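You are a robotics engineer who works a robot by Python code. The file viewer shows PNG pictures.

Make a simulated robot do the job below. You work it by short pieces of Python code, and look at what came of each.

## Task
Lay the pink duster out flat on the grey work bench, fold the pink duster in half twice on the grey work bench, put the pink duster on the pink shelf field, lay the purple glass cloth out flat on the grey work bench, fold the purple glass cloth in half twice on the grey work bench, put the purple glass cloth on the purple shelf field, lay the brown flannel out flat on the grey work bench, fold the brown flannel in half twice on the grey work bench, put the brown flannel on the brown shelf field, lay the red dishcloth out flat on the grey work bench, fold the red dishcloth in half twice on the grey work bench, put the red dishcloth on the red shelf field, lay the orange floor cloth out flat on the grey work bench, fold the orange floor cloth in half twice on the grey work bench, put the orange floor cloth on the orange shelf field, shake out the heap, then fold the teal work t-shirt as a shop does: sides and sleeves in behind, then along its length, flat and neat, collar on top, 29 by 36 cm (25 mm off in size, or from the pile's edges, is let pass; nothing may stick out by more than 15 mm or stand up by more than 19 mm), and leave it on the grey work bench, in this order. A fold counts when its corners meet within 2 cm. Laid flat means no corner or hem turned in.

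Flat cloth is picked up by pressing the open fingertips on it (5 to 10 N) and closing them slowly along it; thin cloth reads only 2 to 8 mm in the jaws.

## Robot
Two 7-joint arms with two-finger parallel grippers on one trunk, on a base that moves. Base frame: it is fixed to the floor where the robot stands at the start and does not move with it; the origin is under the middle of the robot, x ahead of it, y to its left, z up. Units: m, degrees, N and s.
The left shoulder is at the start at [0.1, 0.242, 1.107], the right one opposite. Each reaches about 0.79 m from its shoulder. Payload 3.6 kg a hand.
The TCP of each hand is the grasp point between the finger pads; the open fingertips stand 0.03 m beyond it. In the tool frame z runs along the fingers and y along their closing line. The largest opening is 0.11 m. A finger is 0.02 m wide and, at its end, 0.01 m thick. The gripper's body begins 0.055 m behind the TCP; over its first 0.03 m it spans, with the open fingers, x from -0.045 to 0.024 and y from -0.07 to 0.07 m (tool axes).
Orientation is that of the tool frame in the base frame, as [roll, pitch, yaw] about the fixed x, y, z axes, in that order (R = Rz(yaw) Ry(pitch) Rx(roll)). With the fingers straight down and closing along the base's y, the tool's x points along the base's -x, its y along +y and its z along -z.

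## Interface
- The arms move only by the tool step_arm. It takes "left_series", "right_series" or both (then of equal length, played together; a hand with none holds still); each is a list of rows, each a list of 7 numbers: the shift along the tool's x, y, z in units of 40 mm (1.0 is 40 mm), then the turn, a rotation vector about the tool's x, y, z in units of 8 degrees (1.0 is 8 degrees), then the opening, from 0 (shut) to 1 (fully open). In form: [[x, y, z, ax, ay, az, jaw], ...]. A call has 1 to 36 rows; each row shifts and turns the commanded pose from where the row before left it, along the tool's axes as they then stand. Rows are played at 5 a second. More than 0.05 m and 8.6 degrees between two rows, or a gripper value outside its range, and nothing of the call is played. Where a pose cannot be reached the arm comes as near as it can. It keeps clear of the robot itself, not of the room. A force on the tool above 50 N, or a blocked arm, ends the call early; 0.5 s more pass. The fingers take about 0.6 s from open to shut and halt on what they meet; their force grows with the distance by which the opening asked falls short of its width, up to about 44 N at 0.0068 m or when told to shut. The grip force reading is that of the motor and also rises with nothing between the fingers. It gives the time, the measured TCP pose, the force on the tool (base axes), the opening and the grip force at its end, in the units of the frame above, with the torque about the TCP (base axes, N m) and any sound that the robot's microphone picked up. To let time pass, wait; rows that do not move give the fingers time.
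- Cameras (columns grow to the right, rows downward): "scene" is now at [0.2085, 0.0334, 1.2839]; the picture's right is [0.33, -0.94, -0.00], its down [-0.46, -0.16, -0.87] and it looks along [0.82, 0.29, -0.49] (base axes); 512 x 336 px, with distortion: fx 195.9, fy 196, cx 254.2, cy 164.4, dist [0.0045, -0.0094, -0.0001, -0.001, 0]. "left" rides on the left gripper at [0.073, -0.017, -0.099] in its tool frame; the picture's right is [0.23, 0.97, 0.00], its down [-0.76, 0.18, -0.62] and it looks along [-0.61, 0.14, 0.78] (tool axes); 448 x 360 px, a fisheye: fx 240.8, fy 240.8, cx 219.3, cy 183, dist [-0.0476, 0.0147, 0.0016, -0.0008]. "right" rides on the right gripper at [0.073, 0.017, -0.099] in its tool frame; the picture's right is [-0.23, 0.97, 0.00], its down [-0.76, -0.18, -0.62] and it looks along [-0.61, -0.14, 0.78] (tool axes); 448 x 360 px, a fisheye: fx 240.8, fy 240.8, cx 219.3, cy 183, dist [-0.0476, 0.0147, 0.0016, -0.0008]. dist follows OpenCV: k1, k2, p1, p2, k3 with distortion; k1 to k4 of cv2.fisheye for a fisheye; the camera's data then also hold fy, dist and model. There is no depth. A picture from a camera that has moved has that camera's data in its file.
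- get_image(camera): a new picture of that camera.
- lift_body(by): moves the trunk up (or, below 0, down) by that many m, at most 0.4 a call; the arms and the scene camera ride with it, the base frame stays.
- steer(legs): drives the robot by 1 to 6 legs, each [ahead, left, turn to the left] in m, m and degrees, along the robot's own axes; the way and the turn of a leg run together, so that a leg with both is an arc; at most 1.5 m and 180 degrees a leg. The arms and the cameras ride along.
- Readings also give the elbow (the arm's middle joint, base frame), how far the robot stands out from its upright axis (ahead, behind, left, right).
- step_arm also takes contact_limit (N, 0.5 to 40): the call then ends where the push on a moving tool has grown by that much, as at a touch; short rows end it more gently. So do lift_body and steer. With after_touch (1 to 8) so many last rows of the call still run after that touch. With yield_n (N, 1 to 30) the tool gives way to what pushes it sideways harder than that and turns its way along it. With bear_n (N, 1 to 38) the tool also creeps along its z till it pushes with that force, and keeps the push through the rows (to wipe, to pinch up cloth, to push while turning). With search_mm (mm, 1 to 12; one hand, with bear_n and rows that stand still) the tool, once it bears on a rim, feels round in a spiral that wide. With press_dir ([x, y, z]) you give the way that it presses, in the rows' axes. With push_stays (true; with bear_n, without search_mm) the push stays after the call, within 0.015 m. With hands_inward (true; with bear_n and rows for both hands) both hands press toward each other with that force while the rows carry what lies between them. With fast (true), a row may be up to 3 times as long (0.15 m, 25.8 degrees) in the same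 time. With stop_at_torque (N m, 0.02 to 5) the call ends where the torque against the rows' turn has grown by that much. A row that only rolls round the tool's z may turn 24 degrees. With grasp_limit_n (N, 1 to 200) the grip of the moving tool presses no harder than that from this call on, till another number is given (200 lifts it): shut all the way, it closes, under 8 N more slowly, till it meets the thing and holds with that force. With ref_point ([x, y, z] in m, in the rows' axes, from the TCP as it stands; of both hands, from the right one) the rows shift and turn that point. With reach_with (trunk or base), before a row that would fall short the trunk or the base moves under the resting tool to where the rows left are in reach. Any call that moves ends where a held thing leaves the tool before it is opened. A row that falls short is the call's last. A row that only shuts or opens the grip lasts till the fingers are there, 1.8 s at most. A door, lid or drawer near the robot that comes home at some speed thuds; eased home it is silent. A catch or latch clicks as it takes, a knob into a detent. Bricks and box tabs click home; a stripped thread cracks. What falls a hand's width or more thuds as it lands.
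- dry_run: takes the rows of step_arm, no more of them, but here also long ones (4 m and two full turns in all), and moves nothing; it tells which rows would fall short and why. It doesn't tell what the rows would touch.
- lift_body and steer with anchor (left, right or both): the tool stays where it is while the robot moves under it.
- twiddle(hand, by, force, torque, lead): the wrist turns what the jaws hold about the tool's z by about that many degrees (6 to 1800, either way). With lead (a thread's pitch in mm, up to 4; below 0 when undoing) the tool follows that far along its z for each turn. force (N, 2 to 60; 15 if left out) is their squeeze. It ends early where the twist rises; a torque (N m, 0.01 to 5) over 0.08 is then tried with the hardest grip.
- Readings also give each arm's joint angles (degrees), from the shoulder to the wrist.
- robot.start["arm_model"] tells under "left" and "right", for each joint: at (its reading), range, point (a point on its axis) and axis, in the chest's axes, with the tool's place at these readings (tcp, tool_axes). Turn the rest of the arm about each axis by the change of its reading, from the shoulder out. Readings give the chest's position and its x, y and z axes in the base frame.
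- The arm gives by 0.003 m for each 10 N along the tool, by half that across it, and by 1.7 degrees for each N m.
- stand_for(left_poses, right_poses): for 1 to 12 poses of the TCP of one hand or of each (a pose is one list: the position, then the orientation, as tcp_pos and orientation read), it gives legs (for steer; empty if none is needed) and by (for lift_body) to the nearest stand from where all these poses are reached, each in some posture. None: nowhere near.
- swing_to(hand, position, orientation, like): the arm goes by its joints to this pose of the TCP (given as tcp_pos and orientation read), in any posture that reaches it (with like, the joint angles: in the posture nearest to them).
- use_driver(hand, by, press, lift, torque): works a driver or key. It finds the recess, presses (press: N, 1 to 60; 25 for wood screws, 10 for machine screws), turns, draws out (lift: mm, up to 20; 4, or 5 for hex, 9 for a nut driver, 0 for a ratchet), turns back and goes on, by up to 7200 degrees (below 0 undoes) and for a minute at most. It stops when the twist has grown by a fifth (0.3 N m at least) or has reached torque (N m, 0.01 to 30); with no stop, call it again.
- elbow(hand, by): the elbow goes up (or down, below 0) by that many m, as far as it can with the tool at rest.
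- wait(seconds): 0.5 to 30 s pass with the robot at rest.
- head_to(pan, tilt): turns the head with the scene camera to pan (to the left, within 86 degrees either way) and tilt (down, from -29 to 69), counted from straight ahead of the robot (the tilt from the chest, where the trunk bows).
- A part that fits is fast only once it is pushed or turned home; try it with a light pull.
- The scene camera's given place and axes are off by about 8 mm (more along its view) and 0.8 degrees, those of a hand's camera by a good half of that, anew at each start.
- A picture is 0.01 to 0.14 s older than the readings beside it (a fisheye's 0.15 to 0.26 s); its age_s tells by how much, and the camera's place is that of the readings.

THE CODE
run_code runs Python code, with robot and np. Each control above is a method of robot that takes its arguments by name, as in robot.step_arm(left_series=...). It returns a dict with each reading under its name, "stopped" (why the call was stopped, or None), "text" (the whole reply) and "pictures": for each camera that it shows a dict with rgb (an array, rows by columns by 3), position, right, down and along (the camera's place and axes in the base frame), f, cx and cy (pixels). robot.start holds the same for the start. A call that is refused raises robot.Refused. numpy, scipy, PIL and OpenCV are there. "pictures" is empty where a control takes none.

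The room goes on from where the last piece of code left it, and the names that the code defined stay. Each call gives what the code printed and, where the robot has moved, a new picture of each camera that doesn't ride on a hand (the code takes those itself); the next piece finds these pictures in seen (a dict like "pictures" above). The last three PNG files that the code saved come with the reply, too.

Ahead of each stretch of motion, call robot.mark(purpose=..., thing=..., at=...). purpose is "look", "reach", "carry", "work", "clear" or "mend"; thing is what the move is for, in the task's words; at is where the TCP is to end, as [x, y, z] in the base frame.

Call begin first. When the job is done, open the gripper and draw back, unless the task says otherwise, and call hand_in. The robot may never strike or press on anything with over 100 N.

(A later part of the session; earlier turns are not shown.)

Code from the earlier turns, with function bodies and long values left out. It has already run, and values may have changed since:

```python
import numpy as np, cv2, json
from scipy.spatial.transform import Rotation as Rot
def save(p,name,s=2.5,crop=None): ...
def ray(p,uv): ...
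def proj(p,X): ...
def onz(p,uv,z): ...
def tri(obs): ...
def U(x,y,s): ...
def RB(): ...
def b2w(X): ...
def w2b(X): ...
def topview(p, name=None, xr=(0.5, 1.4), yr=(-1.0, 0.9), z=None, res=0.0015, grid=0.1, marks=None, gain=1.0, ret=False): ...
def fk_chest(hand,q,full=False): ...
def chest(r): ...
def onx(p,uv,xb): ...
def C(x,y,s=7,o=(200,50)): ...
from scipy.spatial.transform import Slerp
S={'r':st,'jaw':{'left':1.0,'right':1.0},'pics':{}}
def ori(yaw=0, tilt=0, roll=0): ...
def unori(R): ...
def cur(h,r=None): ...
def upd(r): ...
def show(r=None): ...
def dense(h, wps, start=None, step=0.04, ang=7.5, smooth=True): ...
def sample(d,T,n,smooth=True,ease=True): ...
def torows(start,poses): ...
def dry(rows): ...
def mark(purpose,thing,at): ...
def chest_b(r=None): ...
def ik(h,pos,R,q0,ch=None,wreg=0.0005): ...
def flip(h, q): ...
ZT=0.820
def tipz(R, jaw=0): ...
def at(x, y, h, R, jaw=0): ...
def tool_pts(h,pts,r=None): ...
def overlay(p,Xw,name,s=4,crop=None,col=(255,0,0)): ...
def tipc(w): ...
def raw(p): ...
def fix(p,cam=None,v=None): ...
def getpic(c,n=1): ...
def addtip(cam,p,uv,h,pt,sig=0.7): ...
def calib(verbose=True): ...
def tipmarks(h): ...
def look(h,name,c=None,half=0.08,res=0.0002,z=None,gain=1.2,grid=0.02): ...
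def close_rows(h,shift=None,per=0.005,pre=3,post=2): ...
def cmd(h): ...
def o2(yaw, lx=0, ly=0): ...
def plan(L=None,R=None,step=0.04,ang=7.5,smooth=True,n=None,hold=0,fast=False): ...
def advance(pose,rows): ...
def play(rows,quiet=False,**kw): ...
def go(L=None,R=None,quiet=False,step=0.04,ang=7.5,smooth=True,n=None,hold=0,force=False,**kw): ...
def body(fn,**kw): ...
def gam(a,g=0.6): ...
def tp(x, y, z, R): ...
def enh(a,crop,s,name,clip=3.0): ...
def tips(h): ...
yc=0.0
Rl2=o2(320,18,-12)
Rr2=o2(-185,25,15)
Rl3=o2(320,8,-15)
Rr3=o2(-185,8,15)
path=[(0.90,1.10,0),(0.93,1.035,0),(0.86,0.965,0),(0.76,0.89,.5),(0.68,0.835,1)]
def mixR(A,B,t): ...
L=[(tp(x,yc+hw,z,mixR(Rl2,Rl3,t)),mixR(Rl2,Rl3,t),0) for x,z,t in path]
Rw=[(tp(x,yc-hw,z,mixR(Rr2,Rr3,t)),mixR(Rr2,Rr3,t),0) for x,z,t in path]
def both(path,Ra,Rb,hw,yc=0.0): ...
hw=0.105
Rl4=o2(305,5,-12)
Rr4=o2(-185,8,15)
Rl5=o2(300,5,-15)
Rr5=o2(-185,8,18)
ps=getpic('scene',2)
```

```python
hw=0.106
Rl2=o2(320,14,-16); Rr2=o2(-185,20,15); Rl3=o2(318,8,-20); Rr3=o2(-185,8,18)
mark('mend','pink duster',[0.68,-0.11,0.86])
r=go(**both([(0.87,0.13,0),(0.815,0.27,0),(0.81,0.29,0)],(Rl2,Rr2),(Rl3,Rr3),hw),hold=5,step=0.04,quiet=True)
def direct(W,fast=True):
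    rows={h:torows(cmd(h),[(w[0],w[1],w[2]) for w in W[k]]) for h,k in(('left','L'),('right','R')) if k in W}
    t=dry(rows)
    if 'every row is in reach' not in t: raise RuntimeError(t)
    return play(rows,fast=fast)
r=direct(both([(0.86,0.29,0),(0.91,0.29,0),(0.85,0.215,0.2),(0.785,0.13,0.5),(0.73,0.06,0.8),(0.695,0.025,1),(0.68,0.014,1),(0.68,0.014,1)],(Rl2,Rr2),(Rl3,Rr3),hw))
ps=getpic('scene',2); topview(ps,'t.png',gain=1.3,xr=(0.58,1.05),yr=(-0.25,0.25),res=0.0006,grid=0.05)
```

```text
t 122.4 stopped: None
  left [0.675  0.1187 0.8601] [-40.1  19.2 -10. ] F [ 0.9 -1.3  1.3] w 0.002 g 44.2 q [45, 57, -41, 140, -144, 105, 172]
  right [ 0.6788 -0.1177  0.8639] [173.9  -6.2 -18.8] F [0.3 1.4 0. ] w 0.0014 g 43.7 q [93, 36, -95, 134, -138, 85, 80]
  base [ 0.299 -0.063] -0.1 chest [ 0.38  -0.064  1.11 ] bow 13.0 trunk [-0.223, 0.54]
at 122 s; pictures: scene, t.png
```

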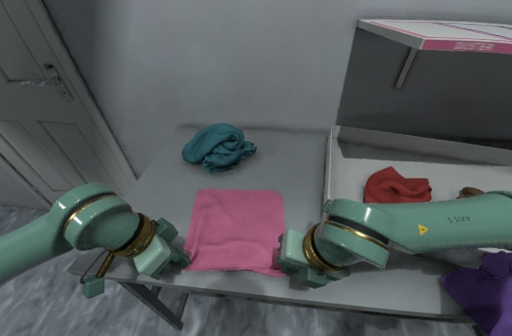

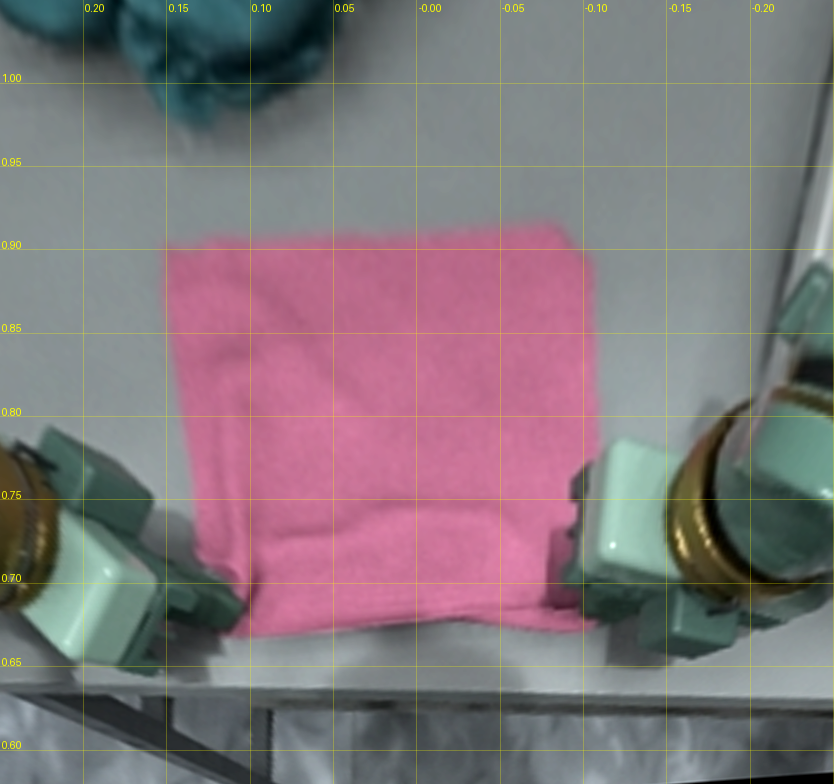

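```python
pL,RL=cmd('left'); pR,RR=cmd('right')
mark('clear','pink duster',pR+[0,-0.02,0.06])
go(L=[(pL+[0,0.006,0],None,0.22),(pL+[-0.003,0.02,0.05],None,0.3)],R=[(pR+[0,-0.01,0],None,0.2),(pR+[0,-0.025,0.05],None,0.3)],n=6,quiet=True)
Rr=o2(-200,5,5)
r=go(L=[([0.70,0.17,0.96],o2(270,0,-5),0.3)],R=[([0.78,-0.15,0.94],o2(-190,5,10),0.3),(at(0.885,-0.105,0.06,Rr),Rr,0.3)],hold=1)
ps=getpic('scene',2); topview(ps,'t.png',gain=1.3,xr=(0.58,1.05),yr=(-0.25,0.25),res=0.0006,grid=0.05)
pr=look('right','tr.png',c=[0.86,-0.06],half=0.1,res=0.00025); pl=look('left','tl.png',c=[0.76,0.06],half=0.16,res=0.0004,grid=0.05)
```

```text
t 126.6 stopped: None
  left [0.6989 0.171  0.9586] [-89.8   4.9  -0.1] F [ 0.1 -0.8 -0.9] w 0.0331 g 0.1 q [83, 60, -57, 131, -133, 130, 113]
  right [ 0.8841 -0.1093  0.9115] [160.   -2.7  -6.3] F [-0.1  1.4 -0.6] w 0.0326 g 0.0 q [105, 16, -94, 79, -119, 97, 53]
  base [ 0.299 -0.063] -0.1 chest [ 0.38  -0.065  1.111] bow 13.0 trunk [-0.223, 0.54]
at 127 s; pictures: scene, t.png, tr.png, tl.png
```

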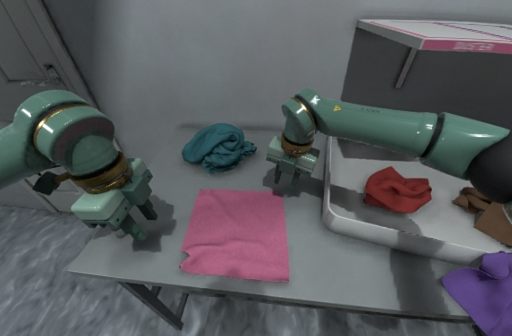

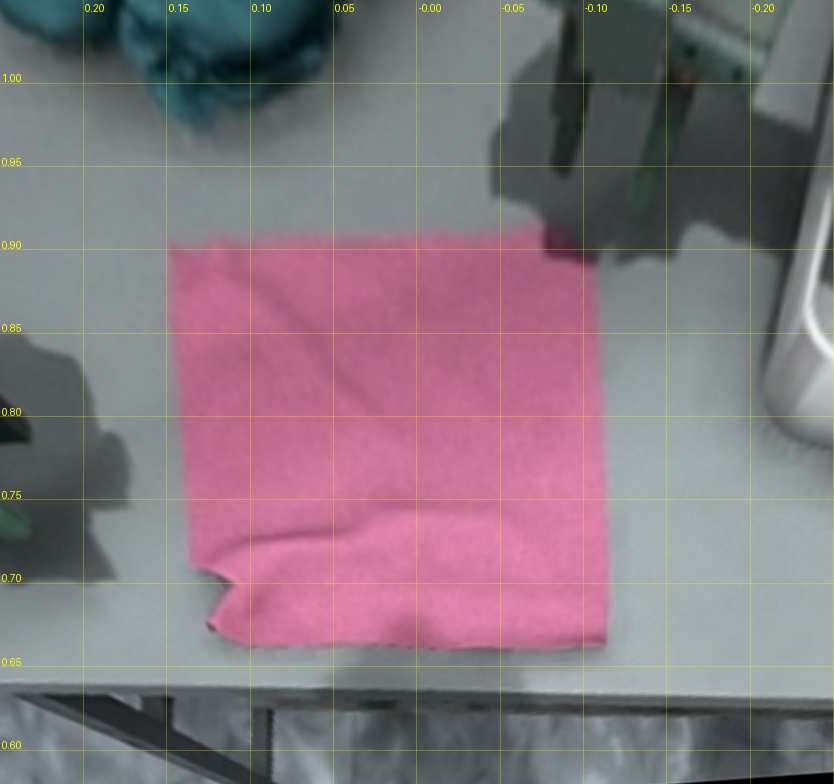

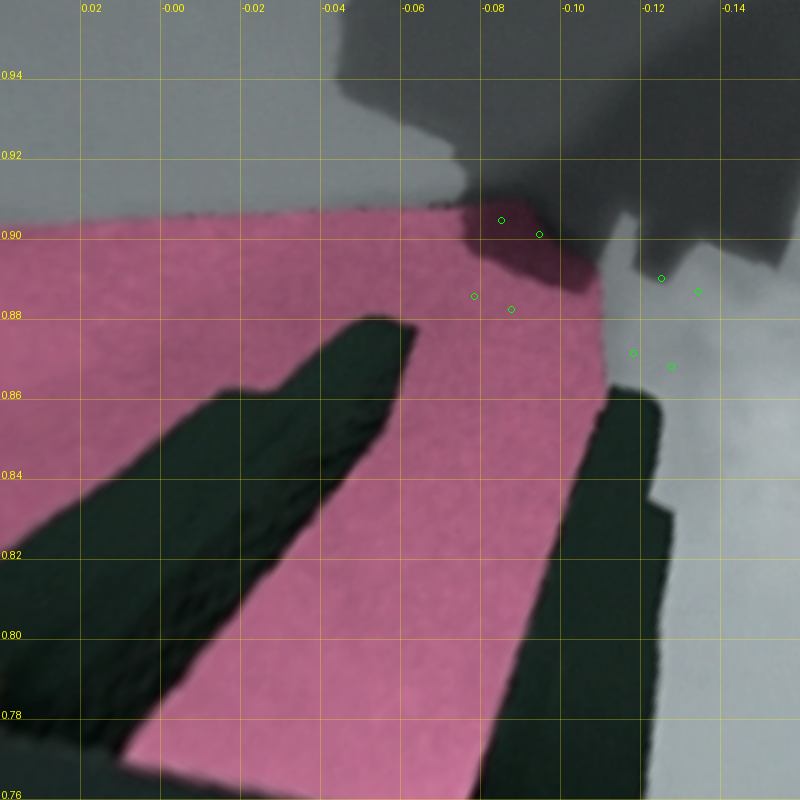

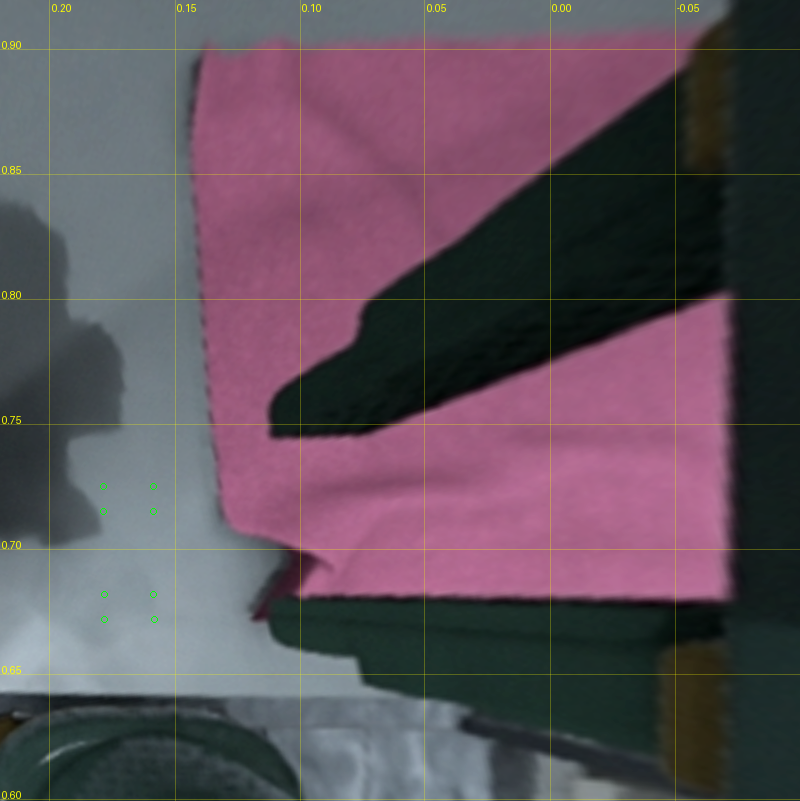

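```python
pl=getpic('left',4); uv=proj(pl,b2w([0.69,0.11,ZT]))[0].astype(int); enh(pl['rgb'],(uv[0]-45,uv[1]-35,uv[0]+45,uv[1]+45),11,'l.png',1.5)
pr=getpic('right',4); uv=proj(pr,b2w([0.9,-0.10,ZT]))[0].astype(int); enh(pr['rgb'],(uv[0]-45,uv[1]-35,uv[0]+45,uv[1]+45),11,'r.png',2)
ps=getpic('scene',4); enh(ps['rgb'],(170,180,300,290),9,'s.png',2)
```

```text
at 127 s; pictures: l.png, r.png, s.png
```

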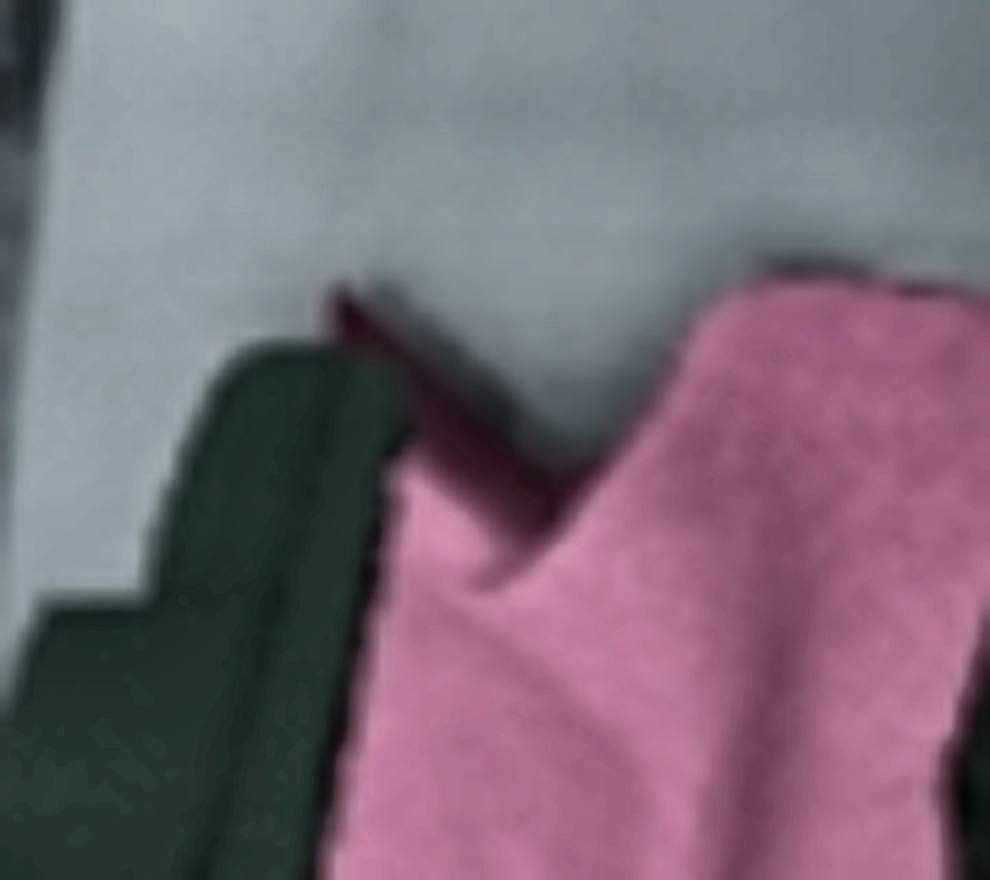

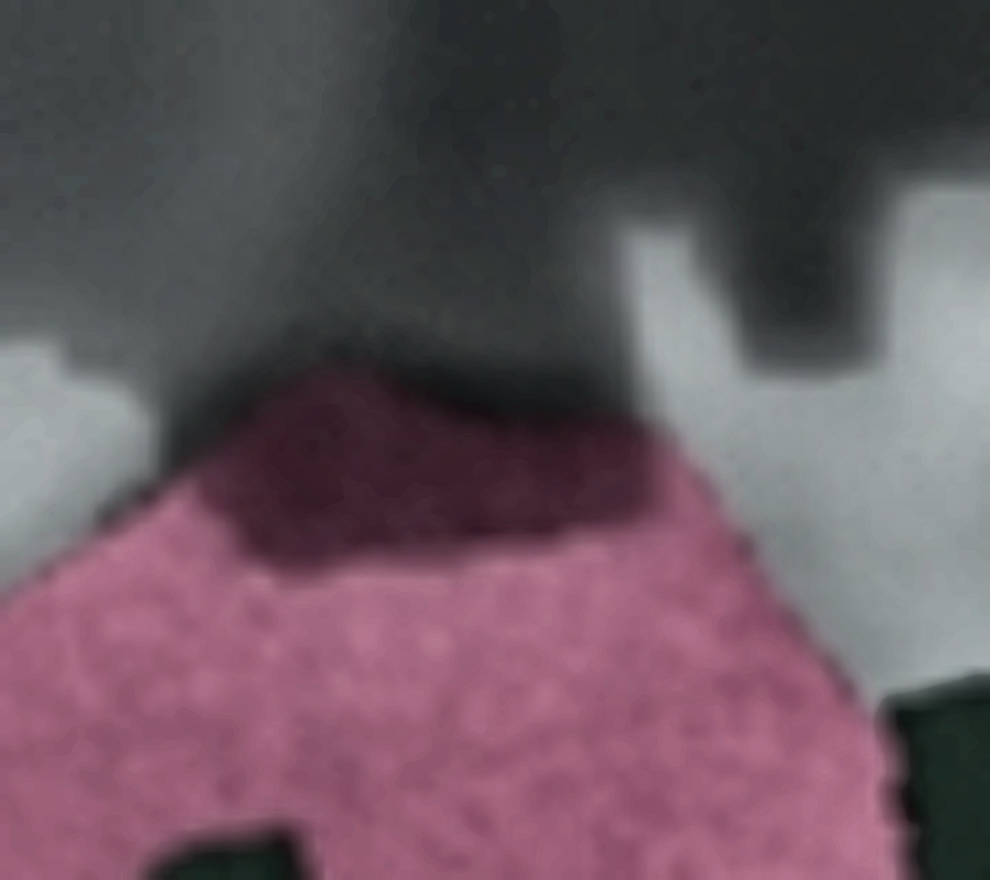

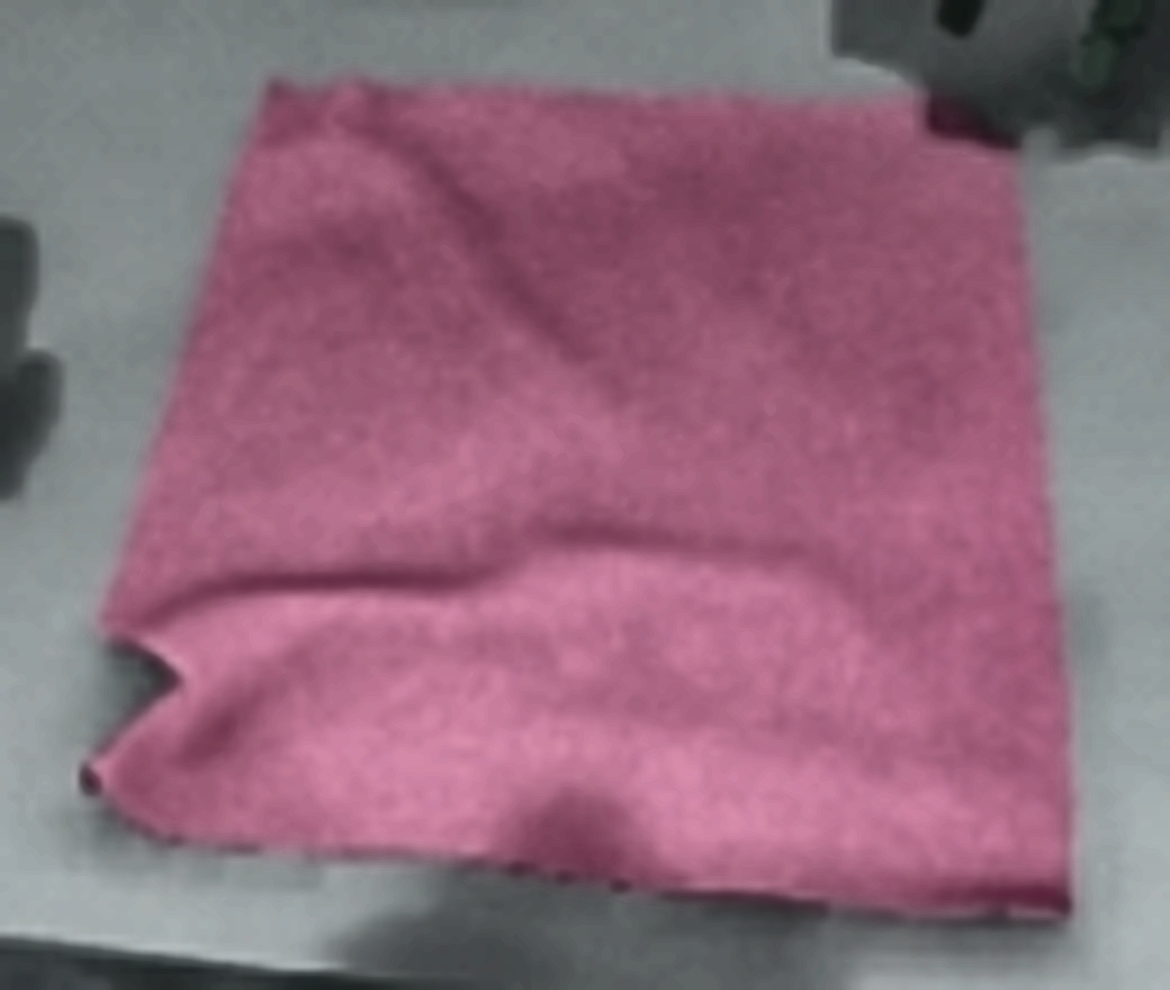

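```python
def jaw_rows(h,j1,shift=None,per=0.005,pre=0,post=1):
    j=S['jaw'][h]; n=max(2,int(round(abs(j-j1)*0.11/per)))
    R=cur(h)[1]; d=np.zeros(3) if shift is None else R.T@np.array(shift)/n/0.04
    return [[0,0,0,0,0,0,j]]*pre+[[*map(float,d),0,0,0,float(j+(j1-j)*(i+1)/n)] for i in range(n)]+[[0,0,0,0,0,0,float(j1)]]*post
def same(rows):
    n=max(len(v) for v in rows.values())
    return {h:v+[[0,0,0,0,0,0,v[-1][6]]]*(n-len(v)) for h,v in rows.items()}
Rl=o2(232); Rr=o2(-135); j=0.03/0.11
cL=(0.705,0.068); cR=(0.874,-0.074)
mark('mend','pink duster',at(*cR,0,Rr))
go(L=[(at(*cL,0.03,Rl),Rl,j),(at(*cL,0.002,Rl),Rl,j)],R=[(at(*cR,0.03,Rr),Rr,j),(at(*cR,0.002,Rr),Rr,j)],step=0.025)
r=play(same({h:jaw_rows(h,0.04,pre=3,post=2) for h in('left','right')}),bear_n=5)
r=go(L=[(cur('left')[0]+[0,0,0.03],None,None)],R=[(cur('right')[0]+[0,0,0.03],None,None)],step=0.012,hold=3)
pl=getpic('left',2); enh(pl['rgb'],(110,30,330,230),5,'l.png',1.5)
pr=getpic('right',2); enh(pr['rgb'],(110,30,330,230),5,'r.png',1.5)
ps=getpic('scene',3); enh(ps['rgb'],(150,160,310,290),7,'s.png',1.5)
```

```text
t 129.1 stopped: None
  left [0.7049 0.0699 0.8518] [-1.279e+02 -0.000e+00 -1.000e-01] F [-0.1 -0.4  0.4] w 0.03 g 0.5 q [82, 39, -79, 125, -146, 119, 95]
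  right [ 0.8745 -0.0758  0.8515] [-135.    -0.     0.2] F [0.8 0.1 3.3] w 0.03 g 0.1 q [104, 6, -104, 67, -112, 93, -12]
  base [ 0.299 -0.063] -0.1 chest [ 0.38  -0.065  1.111] bow 13.0 trunk [-0.223, 0.54]
t 132.2 stopped: None
  left [0.7048 0.0698 0.8514] [-1.279e+02  1.000e-01  3.000e-01] F [ 0.2 -0.3  6. ] w 0.0042 g 0.0 q [82, 39, -79, 125, -146, 119, 95]
  right [ 0.8747 -0.0754  0.8511] [-1.349e+02 -0.000e+00 -1.000e-01] F [-0.9 -0.1  3.7] w 0.0044 g 0.0 q [103, 5, -104, 67, -112, 92, -12]
  base [ 0.299 -0.063] -0.1 chest [ 0.379 -0.065  1.111] bow 13.0 trunk [-0.223, 0.54]
t 133.5 stopped: None
  left [0.7058 0.0699 0.8778] [-1.279e+02  1.000e-01  2.000e-01] F [ 0.  -1.1 -0.5] w 0.0042 g 0.2 q [85, 39, -78, 126, -143, 122, 94]
  right [ 0.8744 -0.0763  0.8811] [-1.349e+02 -0.000e+00 -1.000e-01] F [ 0.3 -0.8  0.4] w 0.0044 g 0.0 q [107, 6, -103, 69, -110, 95, -13]
  base [ 0.299 -0.063] -0.1 chest [ 0.38  -0.065  1.111] bow 13.0 trunk [-0.223, 0.54]
at 134 s; pictures: scene, l.png, r.png, s.png
```

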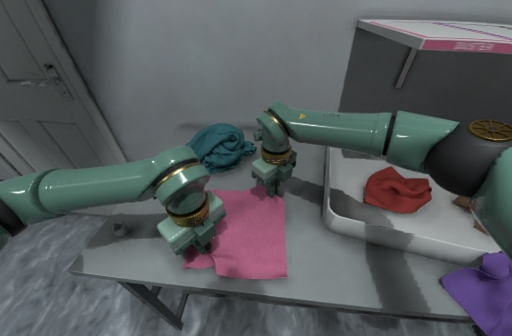

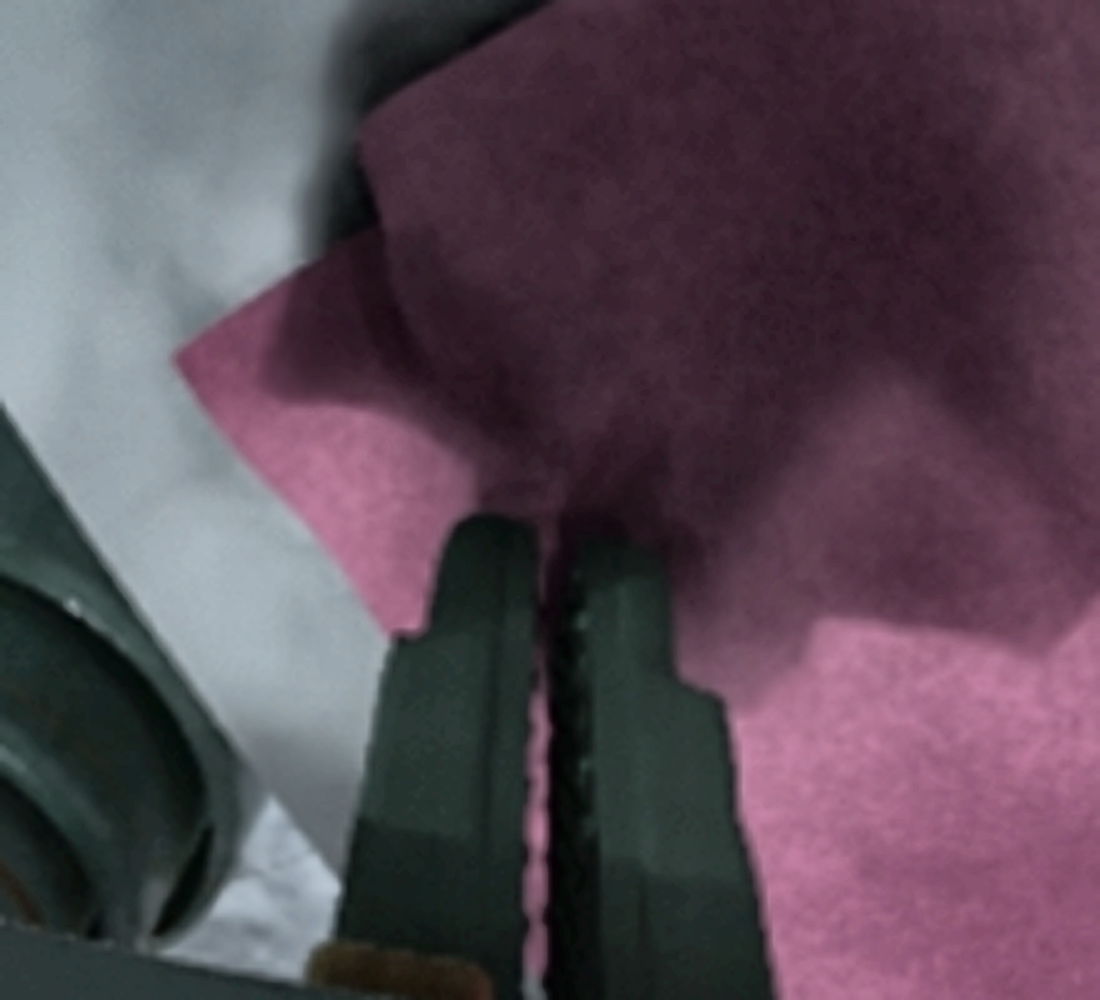

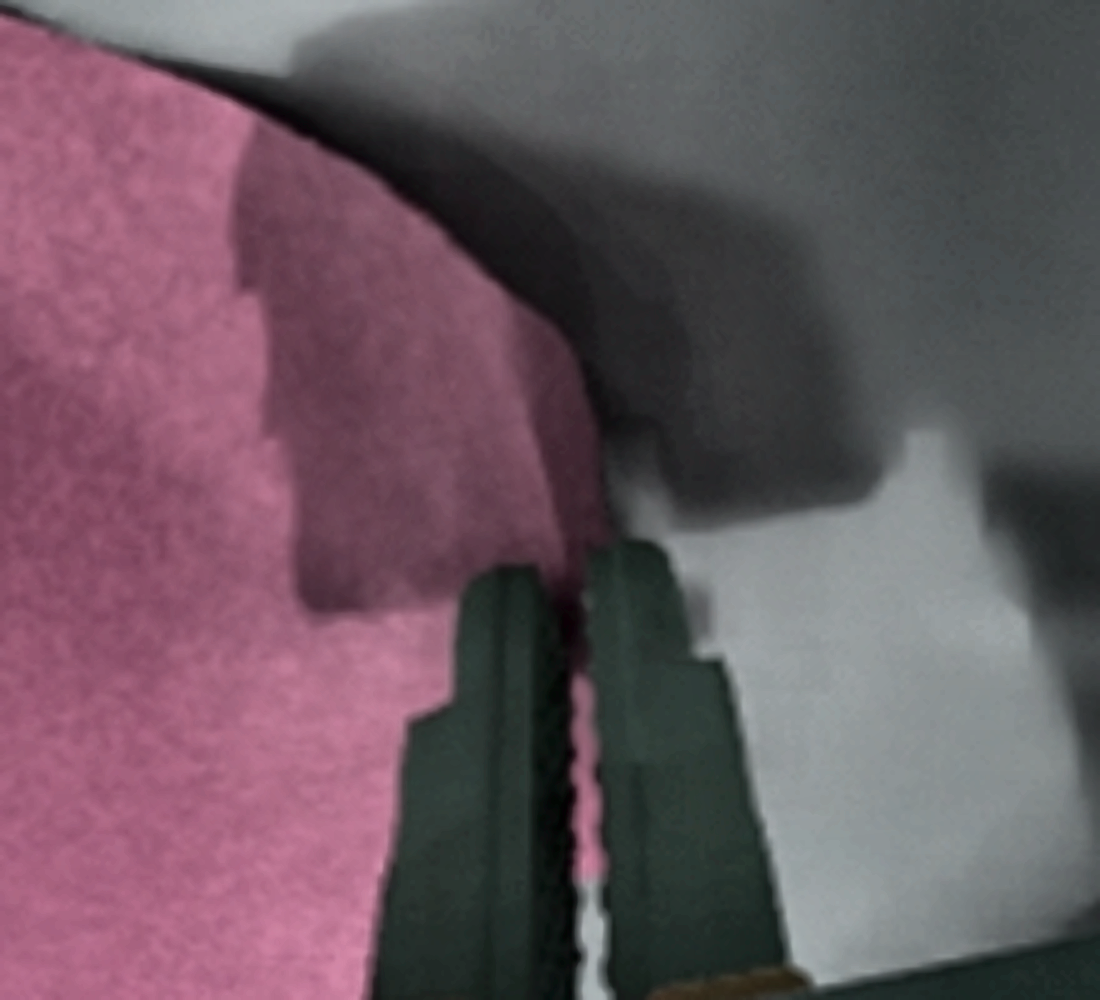

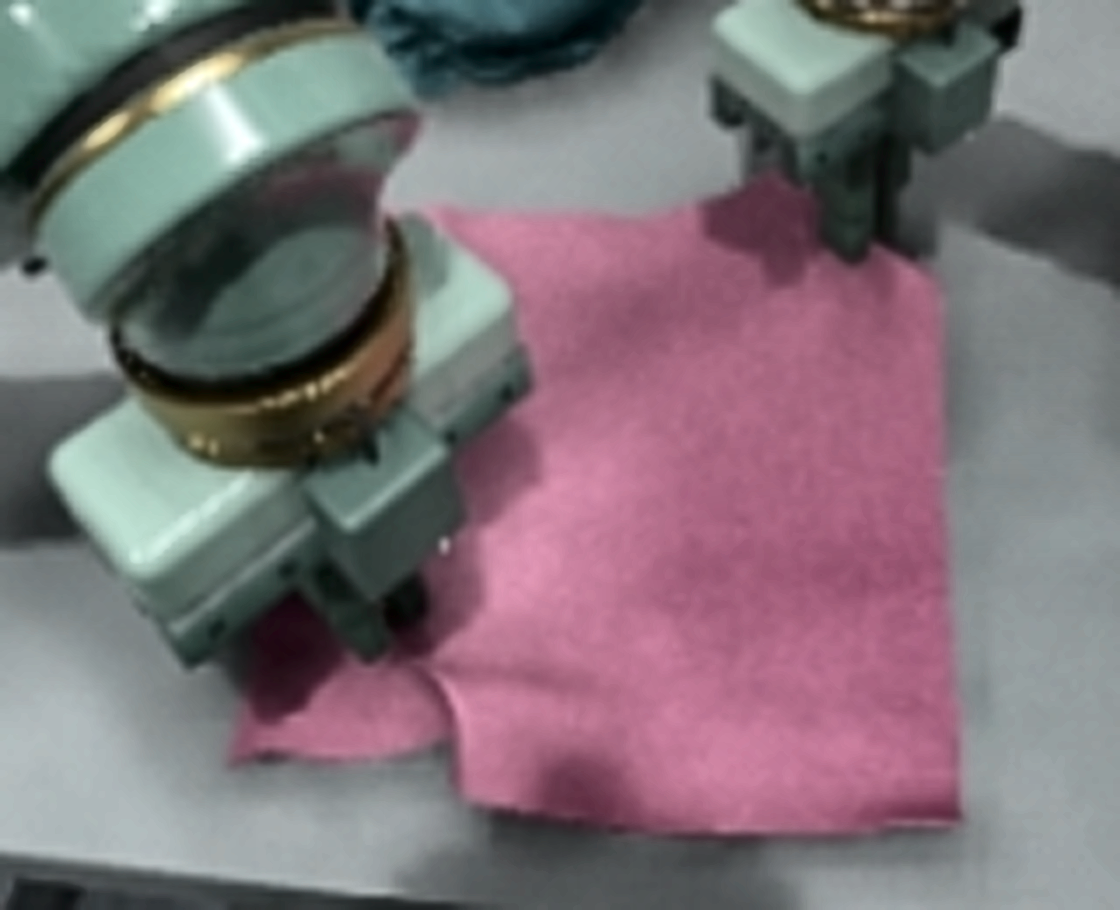

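```python
go(L=[(at(*cL,0.002,Rl),Rl,None)],step=0.012,quiet=True)
r=play({'left':jaw_rows('left',0.034/0.11,pre=1,post=0)},bear_n=3,quiet=True)
Rr1=o2(-135,24,-22)
mark('mend','pink duster',at(*cR,0,Rr))
go(L=[(cur('left')[0]+[0,0,0.04],None,None),([0.70,0.19,0.96],o2(250,0,-5),0.3)],quiet=True)
r=go(R=[(tp(0.868,-0.068,ZT+0.042,Rr1),Rr1,None)],step=0.012,hold=2)
pr=getpic('right',2); enh(pr['rgb'],(110,30,330,230),5,'r.png',1.5)
ps=getpic('scene',3); enh(ps['rgb'],(150,160,310,290),7,'s.png',1.5)
```

```text
t 140.3 stopped: None
  left [0.7013 0.1889 0.9583] [-110.1    5.     1.5] F [ 0.2 -0.1  0.5] w 0.0339 g 0.1 q [86, 64, -62, 130, -128, 124, 92]
  right [ 0.8555 -0.0577  0.8862] [-134.6   -1.3   32.8] F [ 0.3 -0.5 -0.5] w 0.0044 g 0.0 q [116, -7, -118, 79, -130, 101, 10]
  base [ 0.299 -0.063] -0.1 chest [ 0.38  -0.065  1.111] bow 13.0 trunk [-0.223, 0.54]
at 140 s; pictures: scene, r.png, s.png
```

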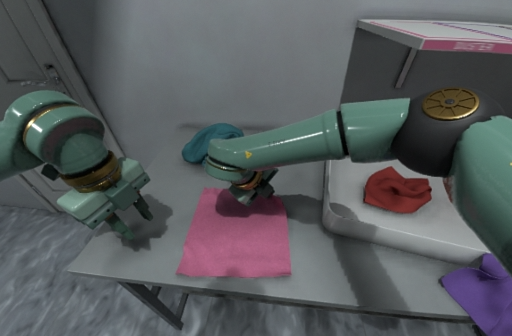

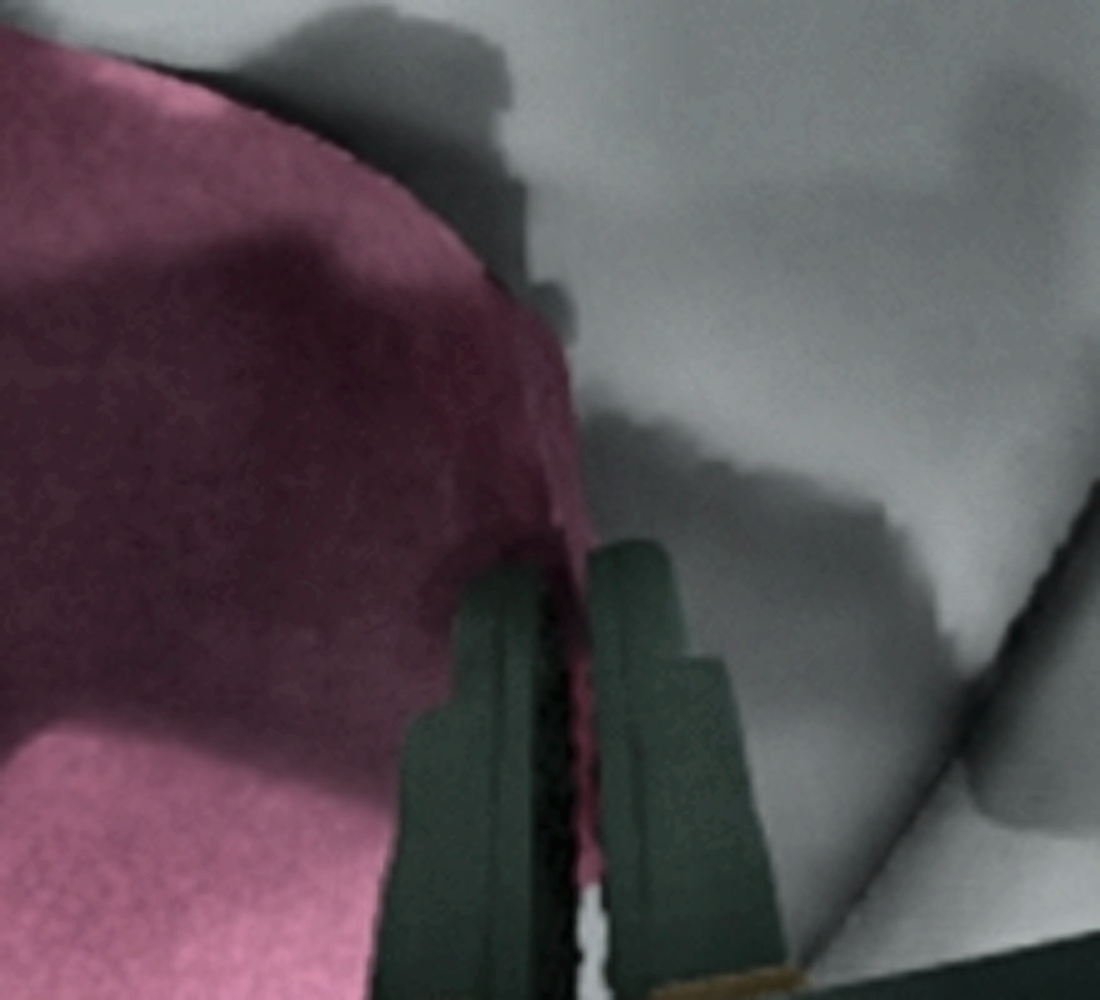

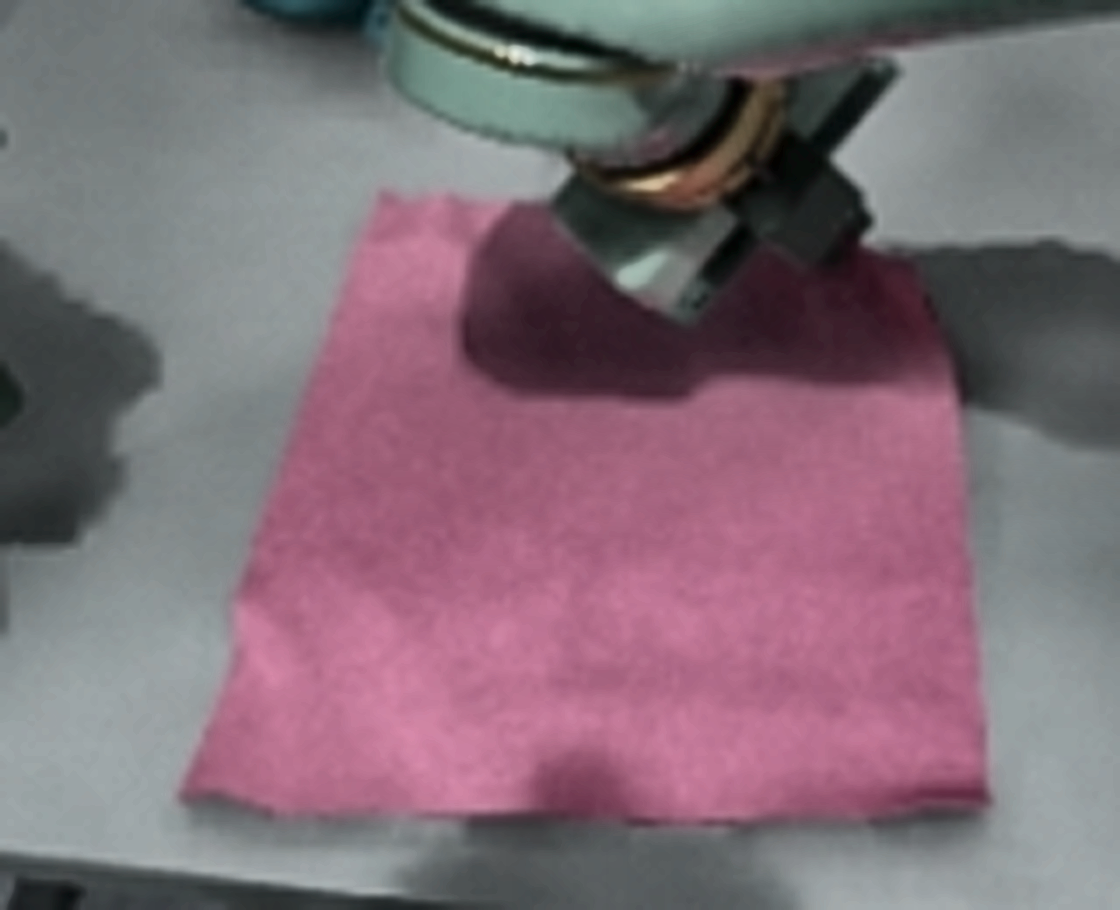

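```python
Rr2=o2(-135,30,-28)
go(R=[(tp(0.870,-0.070,ZT+0.040,Rr2),Rr2,None)],step=0.012,quiet=True)
play({'right':[[0,0,0,0,0,0,0.35]]*2},quiet=True)
Rr=o2(-170,5,5)
mark('clear','pink duster',[0.80,-0.15,0.95])
r=go(R=[([0.84,-0.07,0.93],o2(-145,15,-12),0.3),([0.80,-0.16,0.96],Rr,0.3)],hold=2)
ps=getpic('scene',3); topview(ps,'t.png',gain=1.3,xr=(0.58,1.05),yr=(-0.25,0.25),res=0.0006,grid=0.05); enh(ps['rgb'],(150,160,310,290),7,'s.png',1.5)
```

```text
t 144.4 stopped: None
  left [0.7014 0.1894 0.9581] [-110.1    5.     1.5] F [0.1 0.2 0.7] w 0.0339 g 0.0 q [86, 64, -62, 130, -128, 124, 92]
  right [ 0.8005 -0.1601  0.9595] [-170.1   -5.8   -4.2] F [0.2 0.2 0.6] w 0.0323 g 0.1 q [113, 32, -94, 106, -115, 99, 34]
  base [ 0.299 -0.063] -0.1 chest [ 0.38  -0.065  1.111] bow 13.0 trunk [-0.223, 0.54]
at 144 s; pictures: scene, t.png, s.png
```

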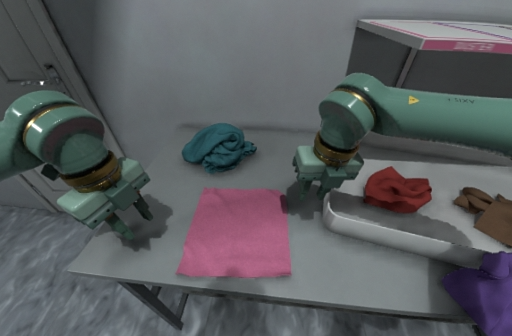

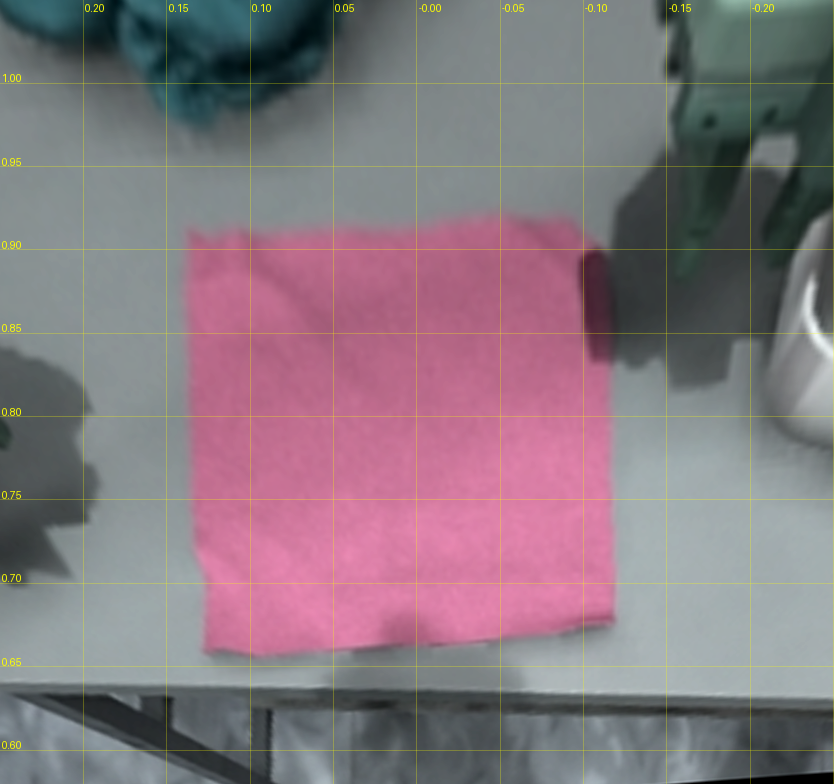

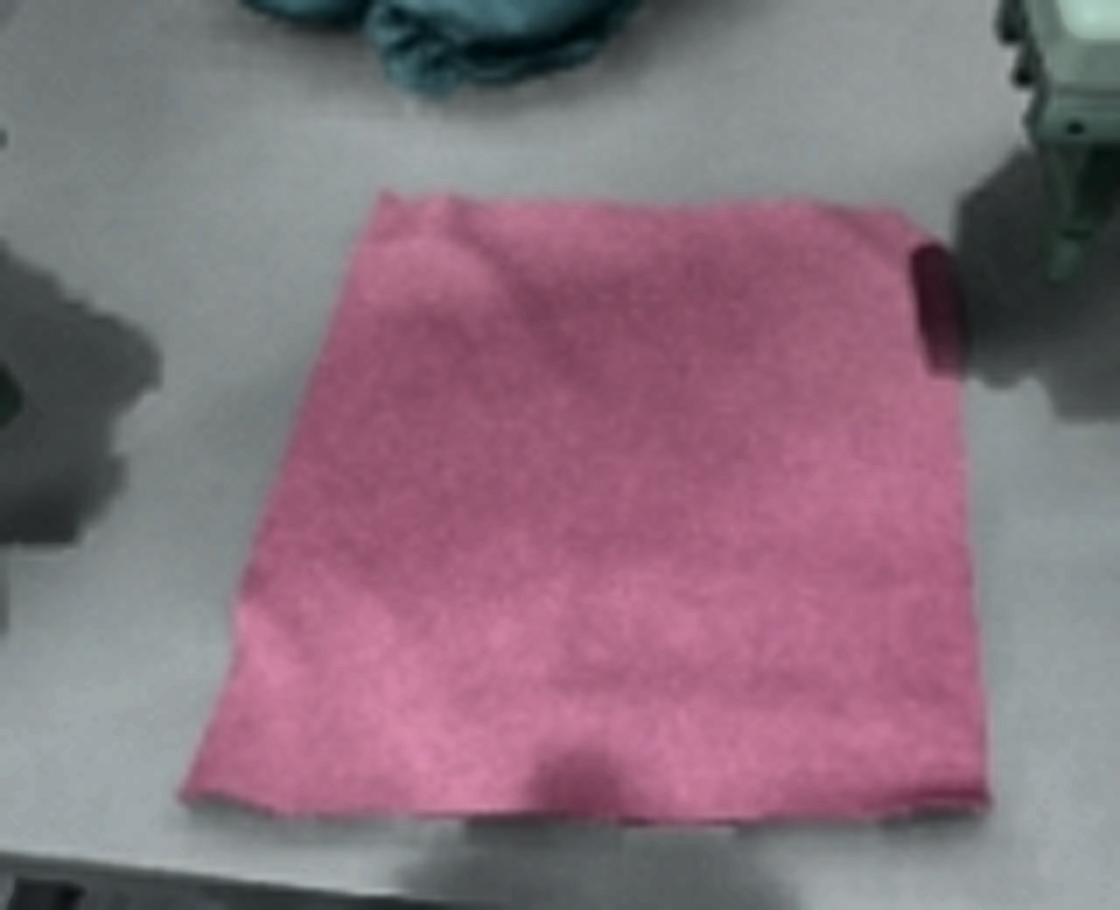

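```python
pr=getpic('right',6); uv=proj(pr,b2w([0.905,-0.10,ZT]))[0].astype(int); print(uv); enh(pr['rgb'],(uv[0]-45,max(0,uv[1]-35),uv[0]+45,uv[1]+45),11,'r.png',3)
pl=getpic('left',2); save(gam(pl['rgb'],0.9),'l.png',2.5)
```

```text
[170  18]
at 144 s; pictures: r.png, l.png
```

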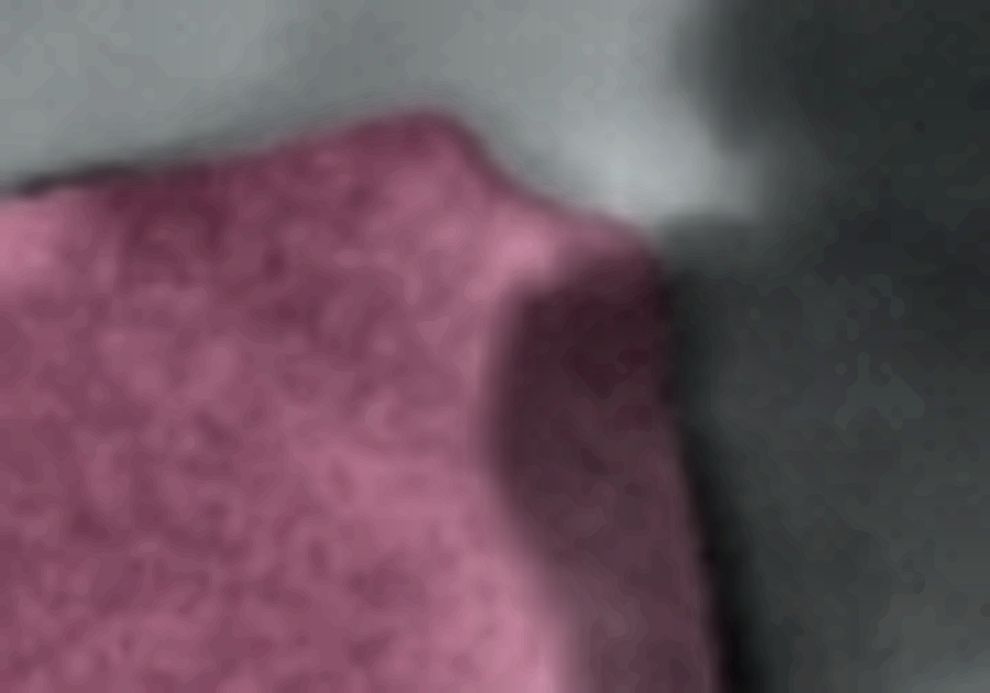

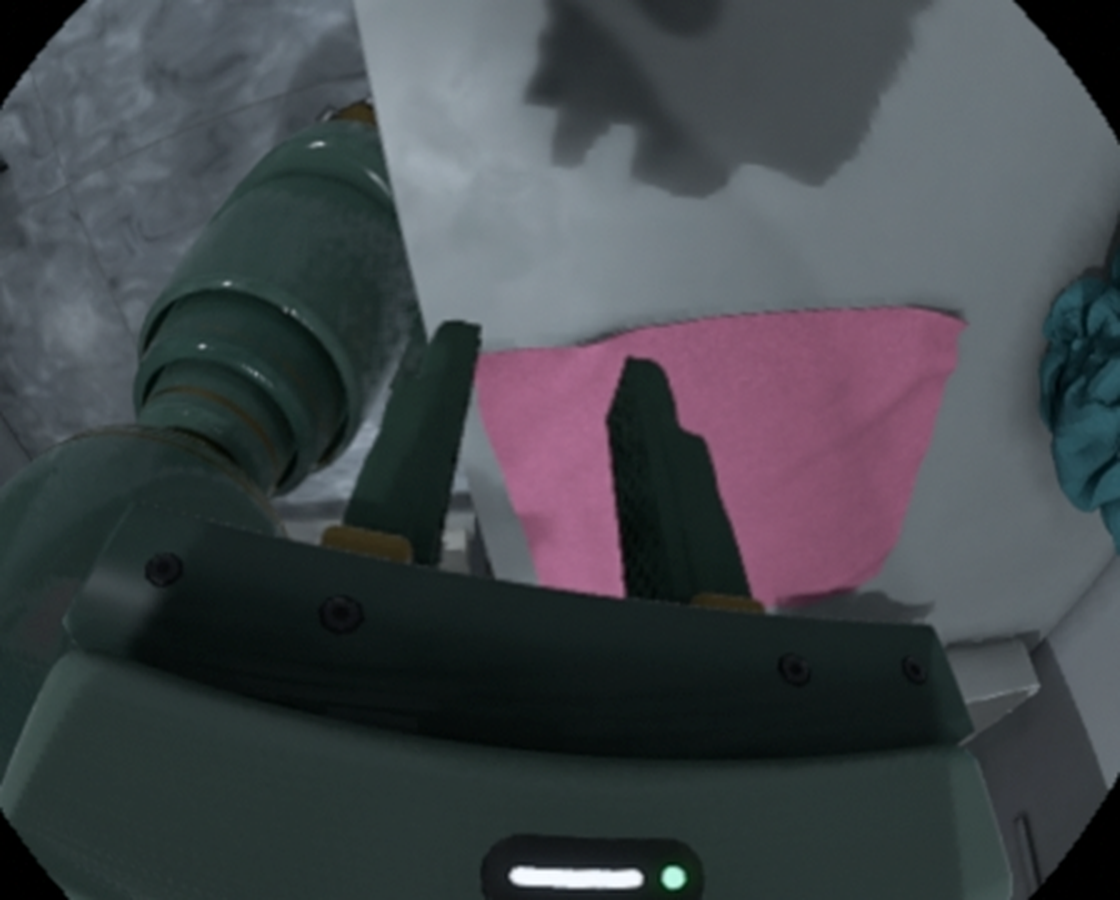

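```python
ab=w2b(onz(pr,[C(440,115,11,(125,0)),C(660,255,11,(125,0))],ZT+0.003)); print(ab)
m=ab.mean(0)[:2]; din=np.array([-0.707,0.707]); Rr=o2(-225)
c0=m+0.006*din
mark('mend','pink duster',at(*c0,0,Rr))
go(R=[(at(*(c0-0.01*din),0.05,Rr),Rr,0.0),(at(*c0,0.004,Rr),Rr,0.0)],step=0.03,quiet=True)
pr=getpic('right',1); enh(pr['rgb'],(150,70,300,200),6,'r0.png',1.5)
d=cur('right')[1].T@np.r_[din,0]*0.004/0.04
r=play({'right':[[0,0,0,0,0,0,0]]*3+[[*map(float,d),0,0,0,0]]*7},bear_n=4)
pr=getpic('right',2); enh(pr['rgb'],(150,70,300,200),6,'r.png',1.5)
```

```text
[[ 0.9148934  -0.0948259   0.823     ]
 [ 0.89766529 -0.11420148  0.823     ]]
t 149.3 stopped: None
  left [0.7011 0.189  0.9583] [-110.1    5.     1.5] F [-0.5  1.   0.5] w 0.0339 g 0.1 q [86, 64, -62, 130, -128, 124, 92]
  right [ 0.8803 -0.0818  0.8512] [134.9  -0.3   0. ] F [ 0.6 -0.9  4.4] w 0.0 g 33.8 q [99, 6, -96, 66, -121, 99, 74]
  base [ 0.299 -0.063] -0.1 chest [ 0.38  -0.065  1.111] bow 13.0 trunk [-0.223, 0.54]
at 149 s; pictures: scene, r0.png, r.png
```

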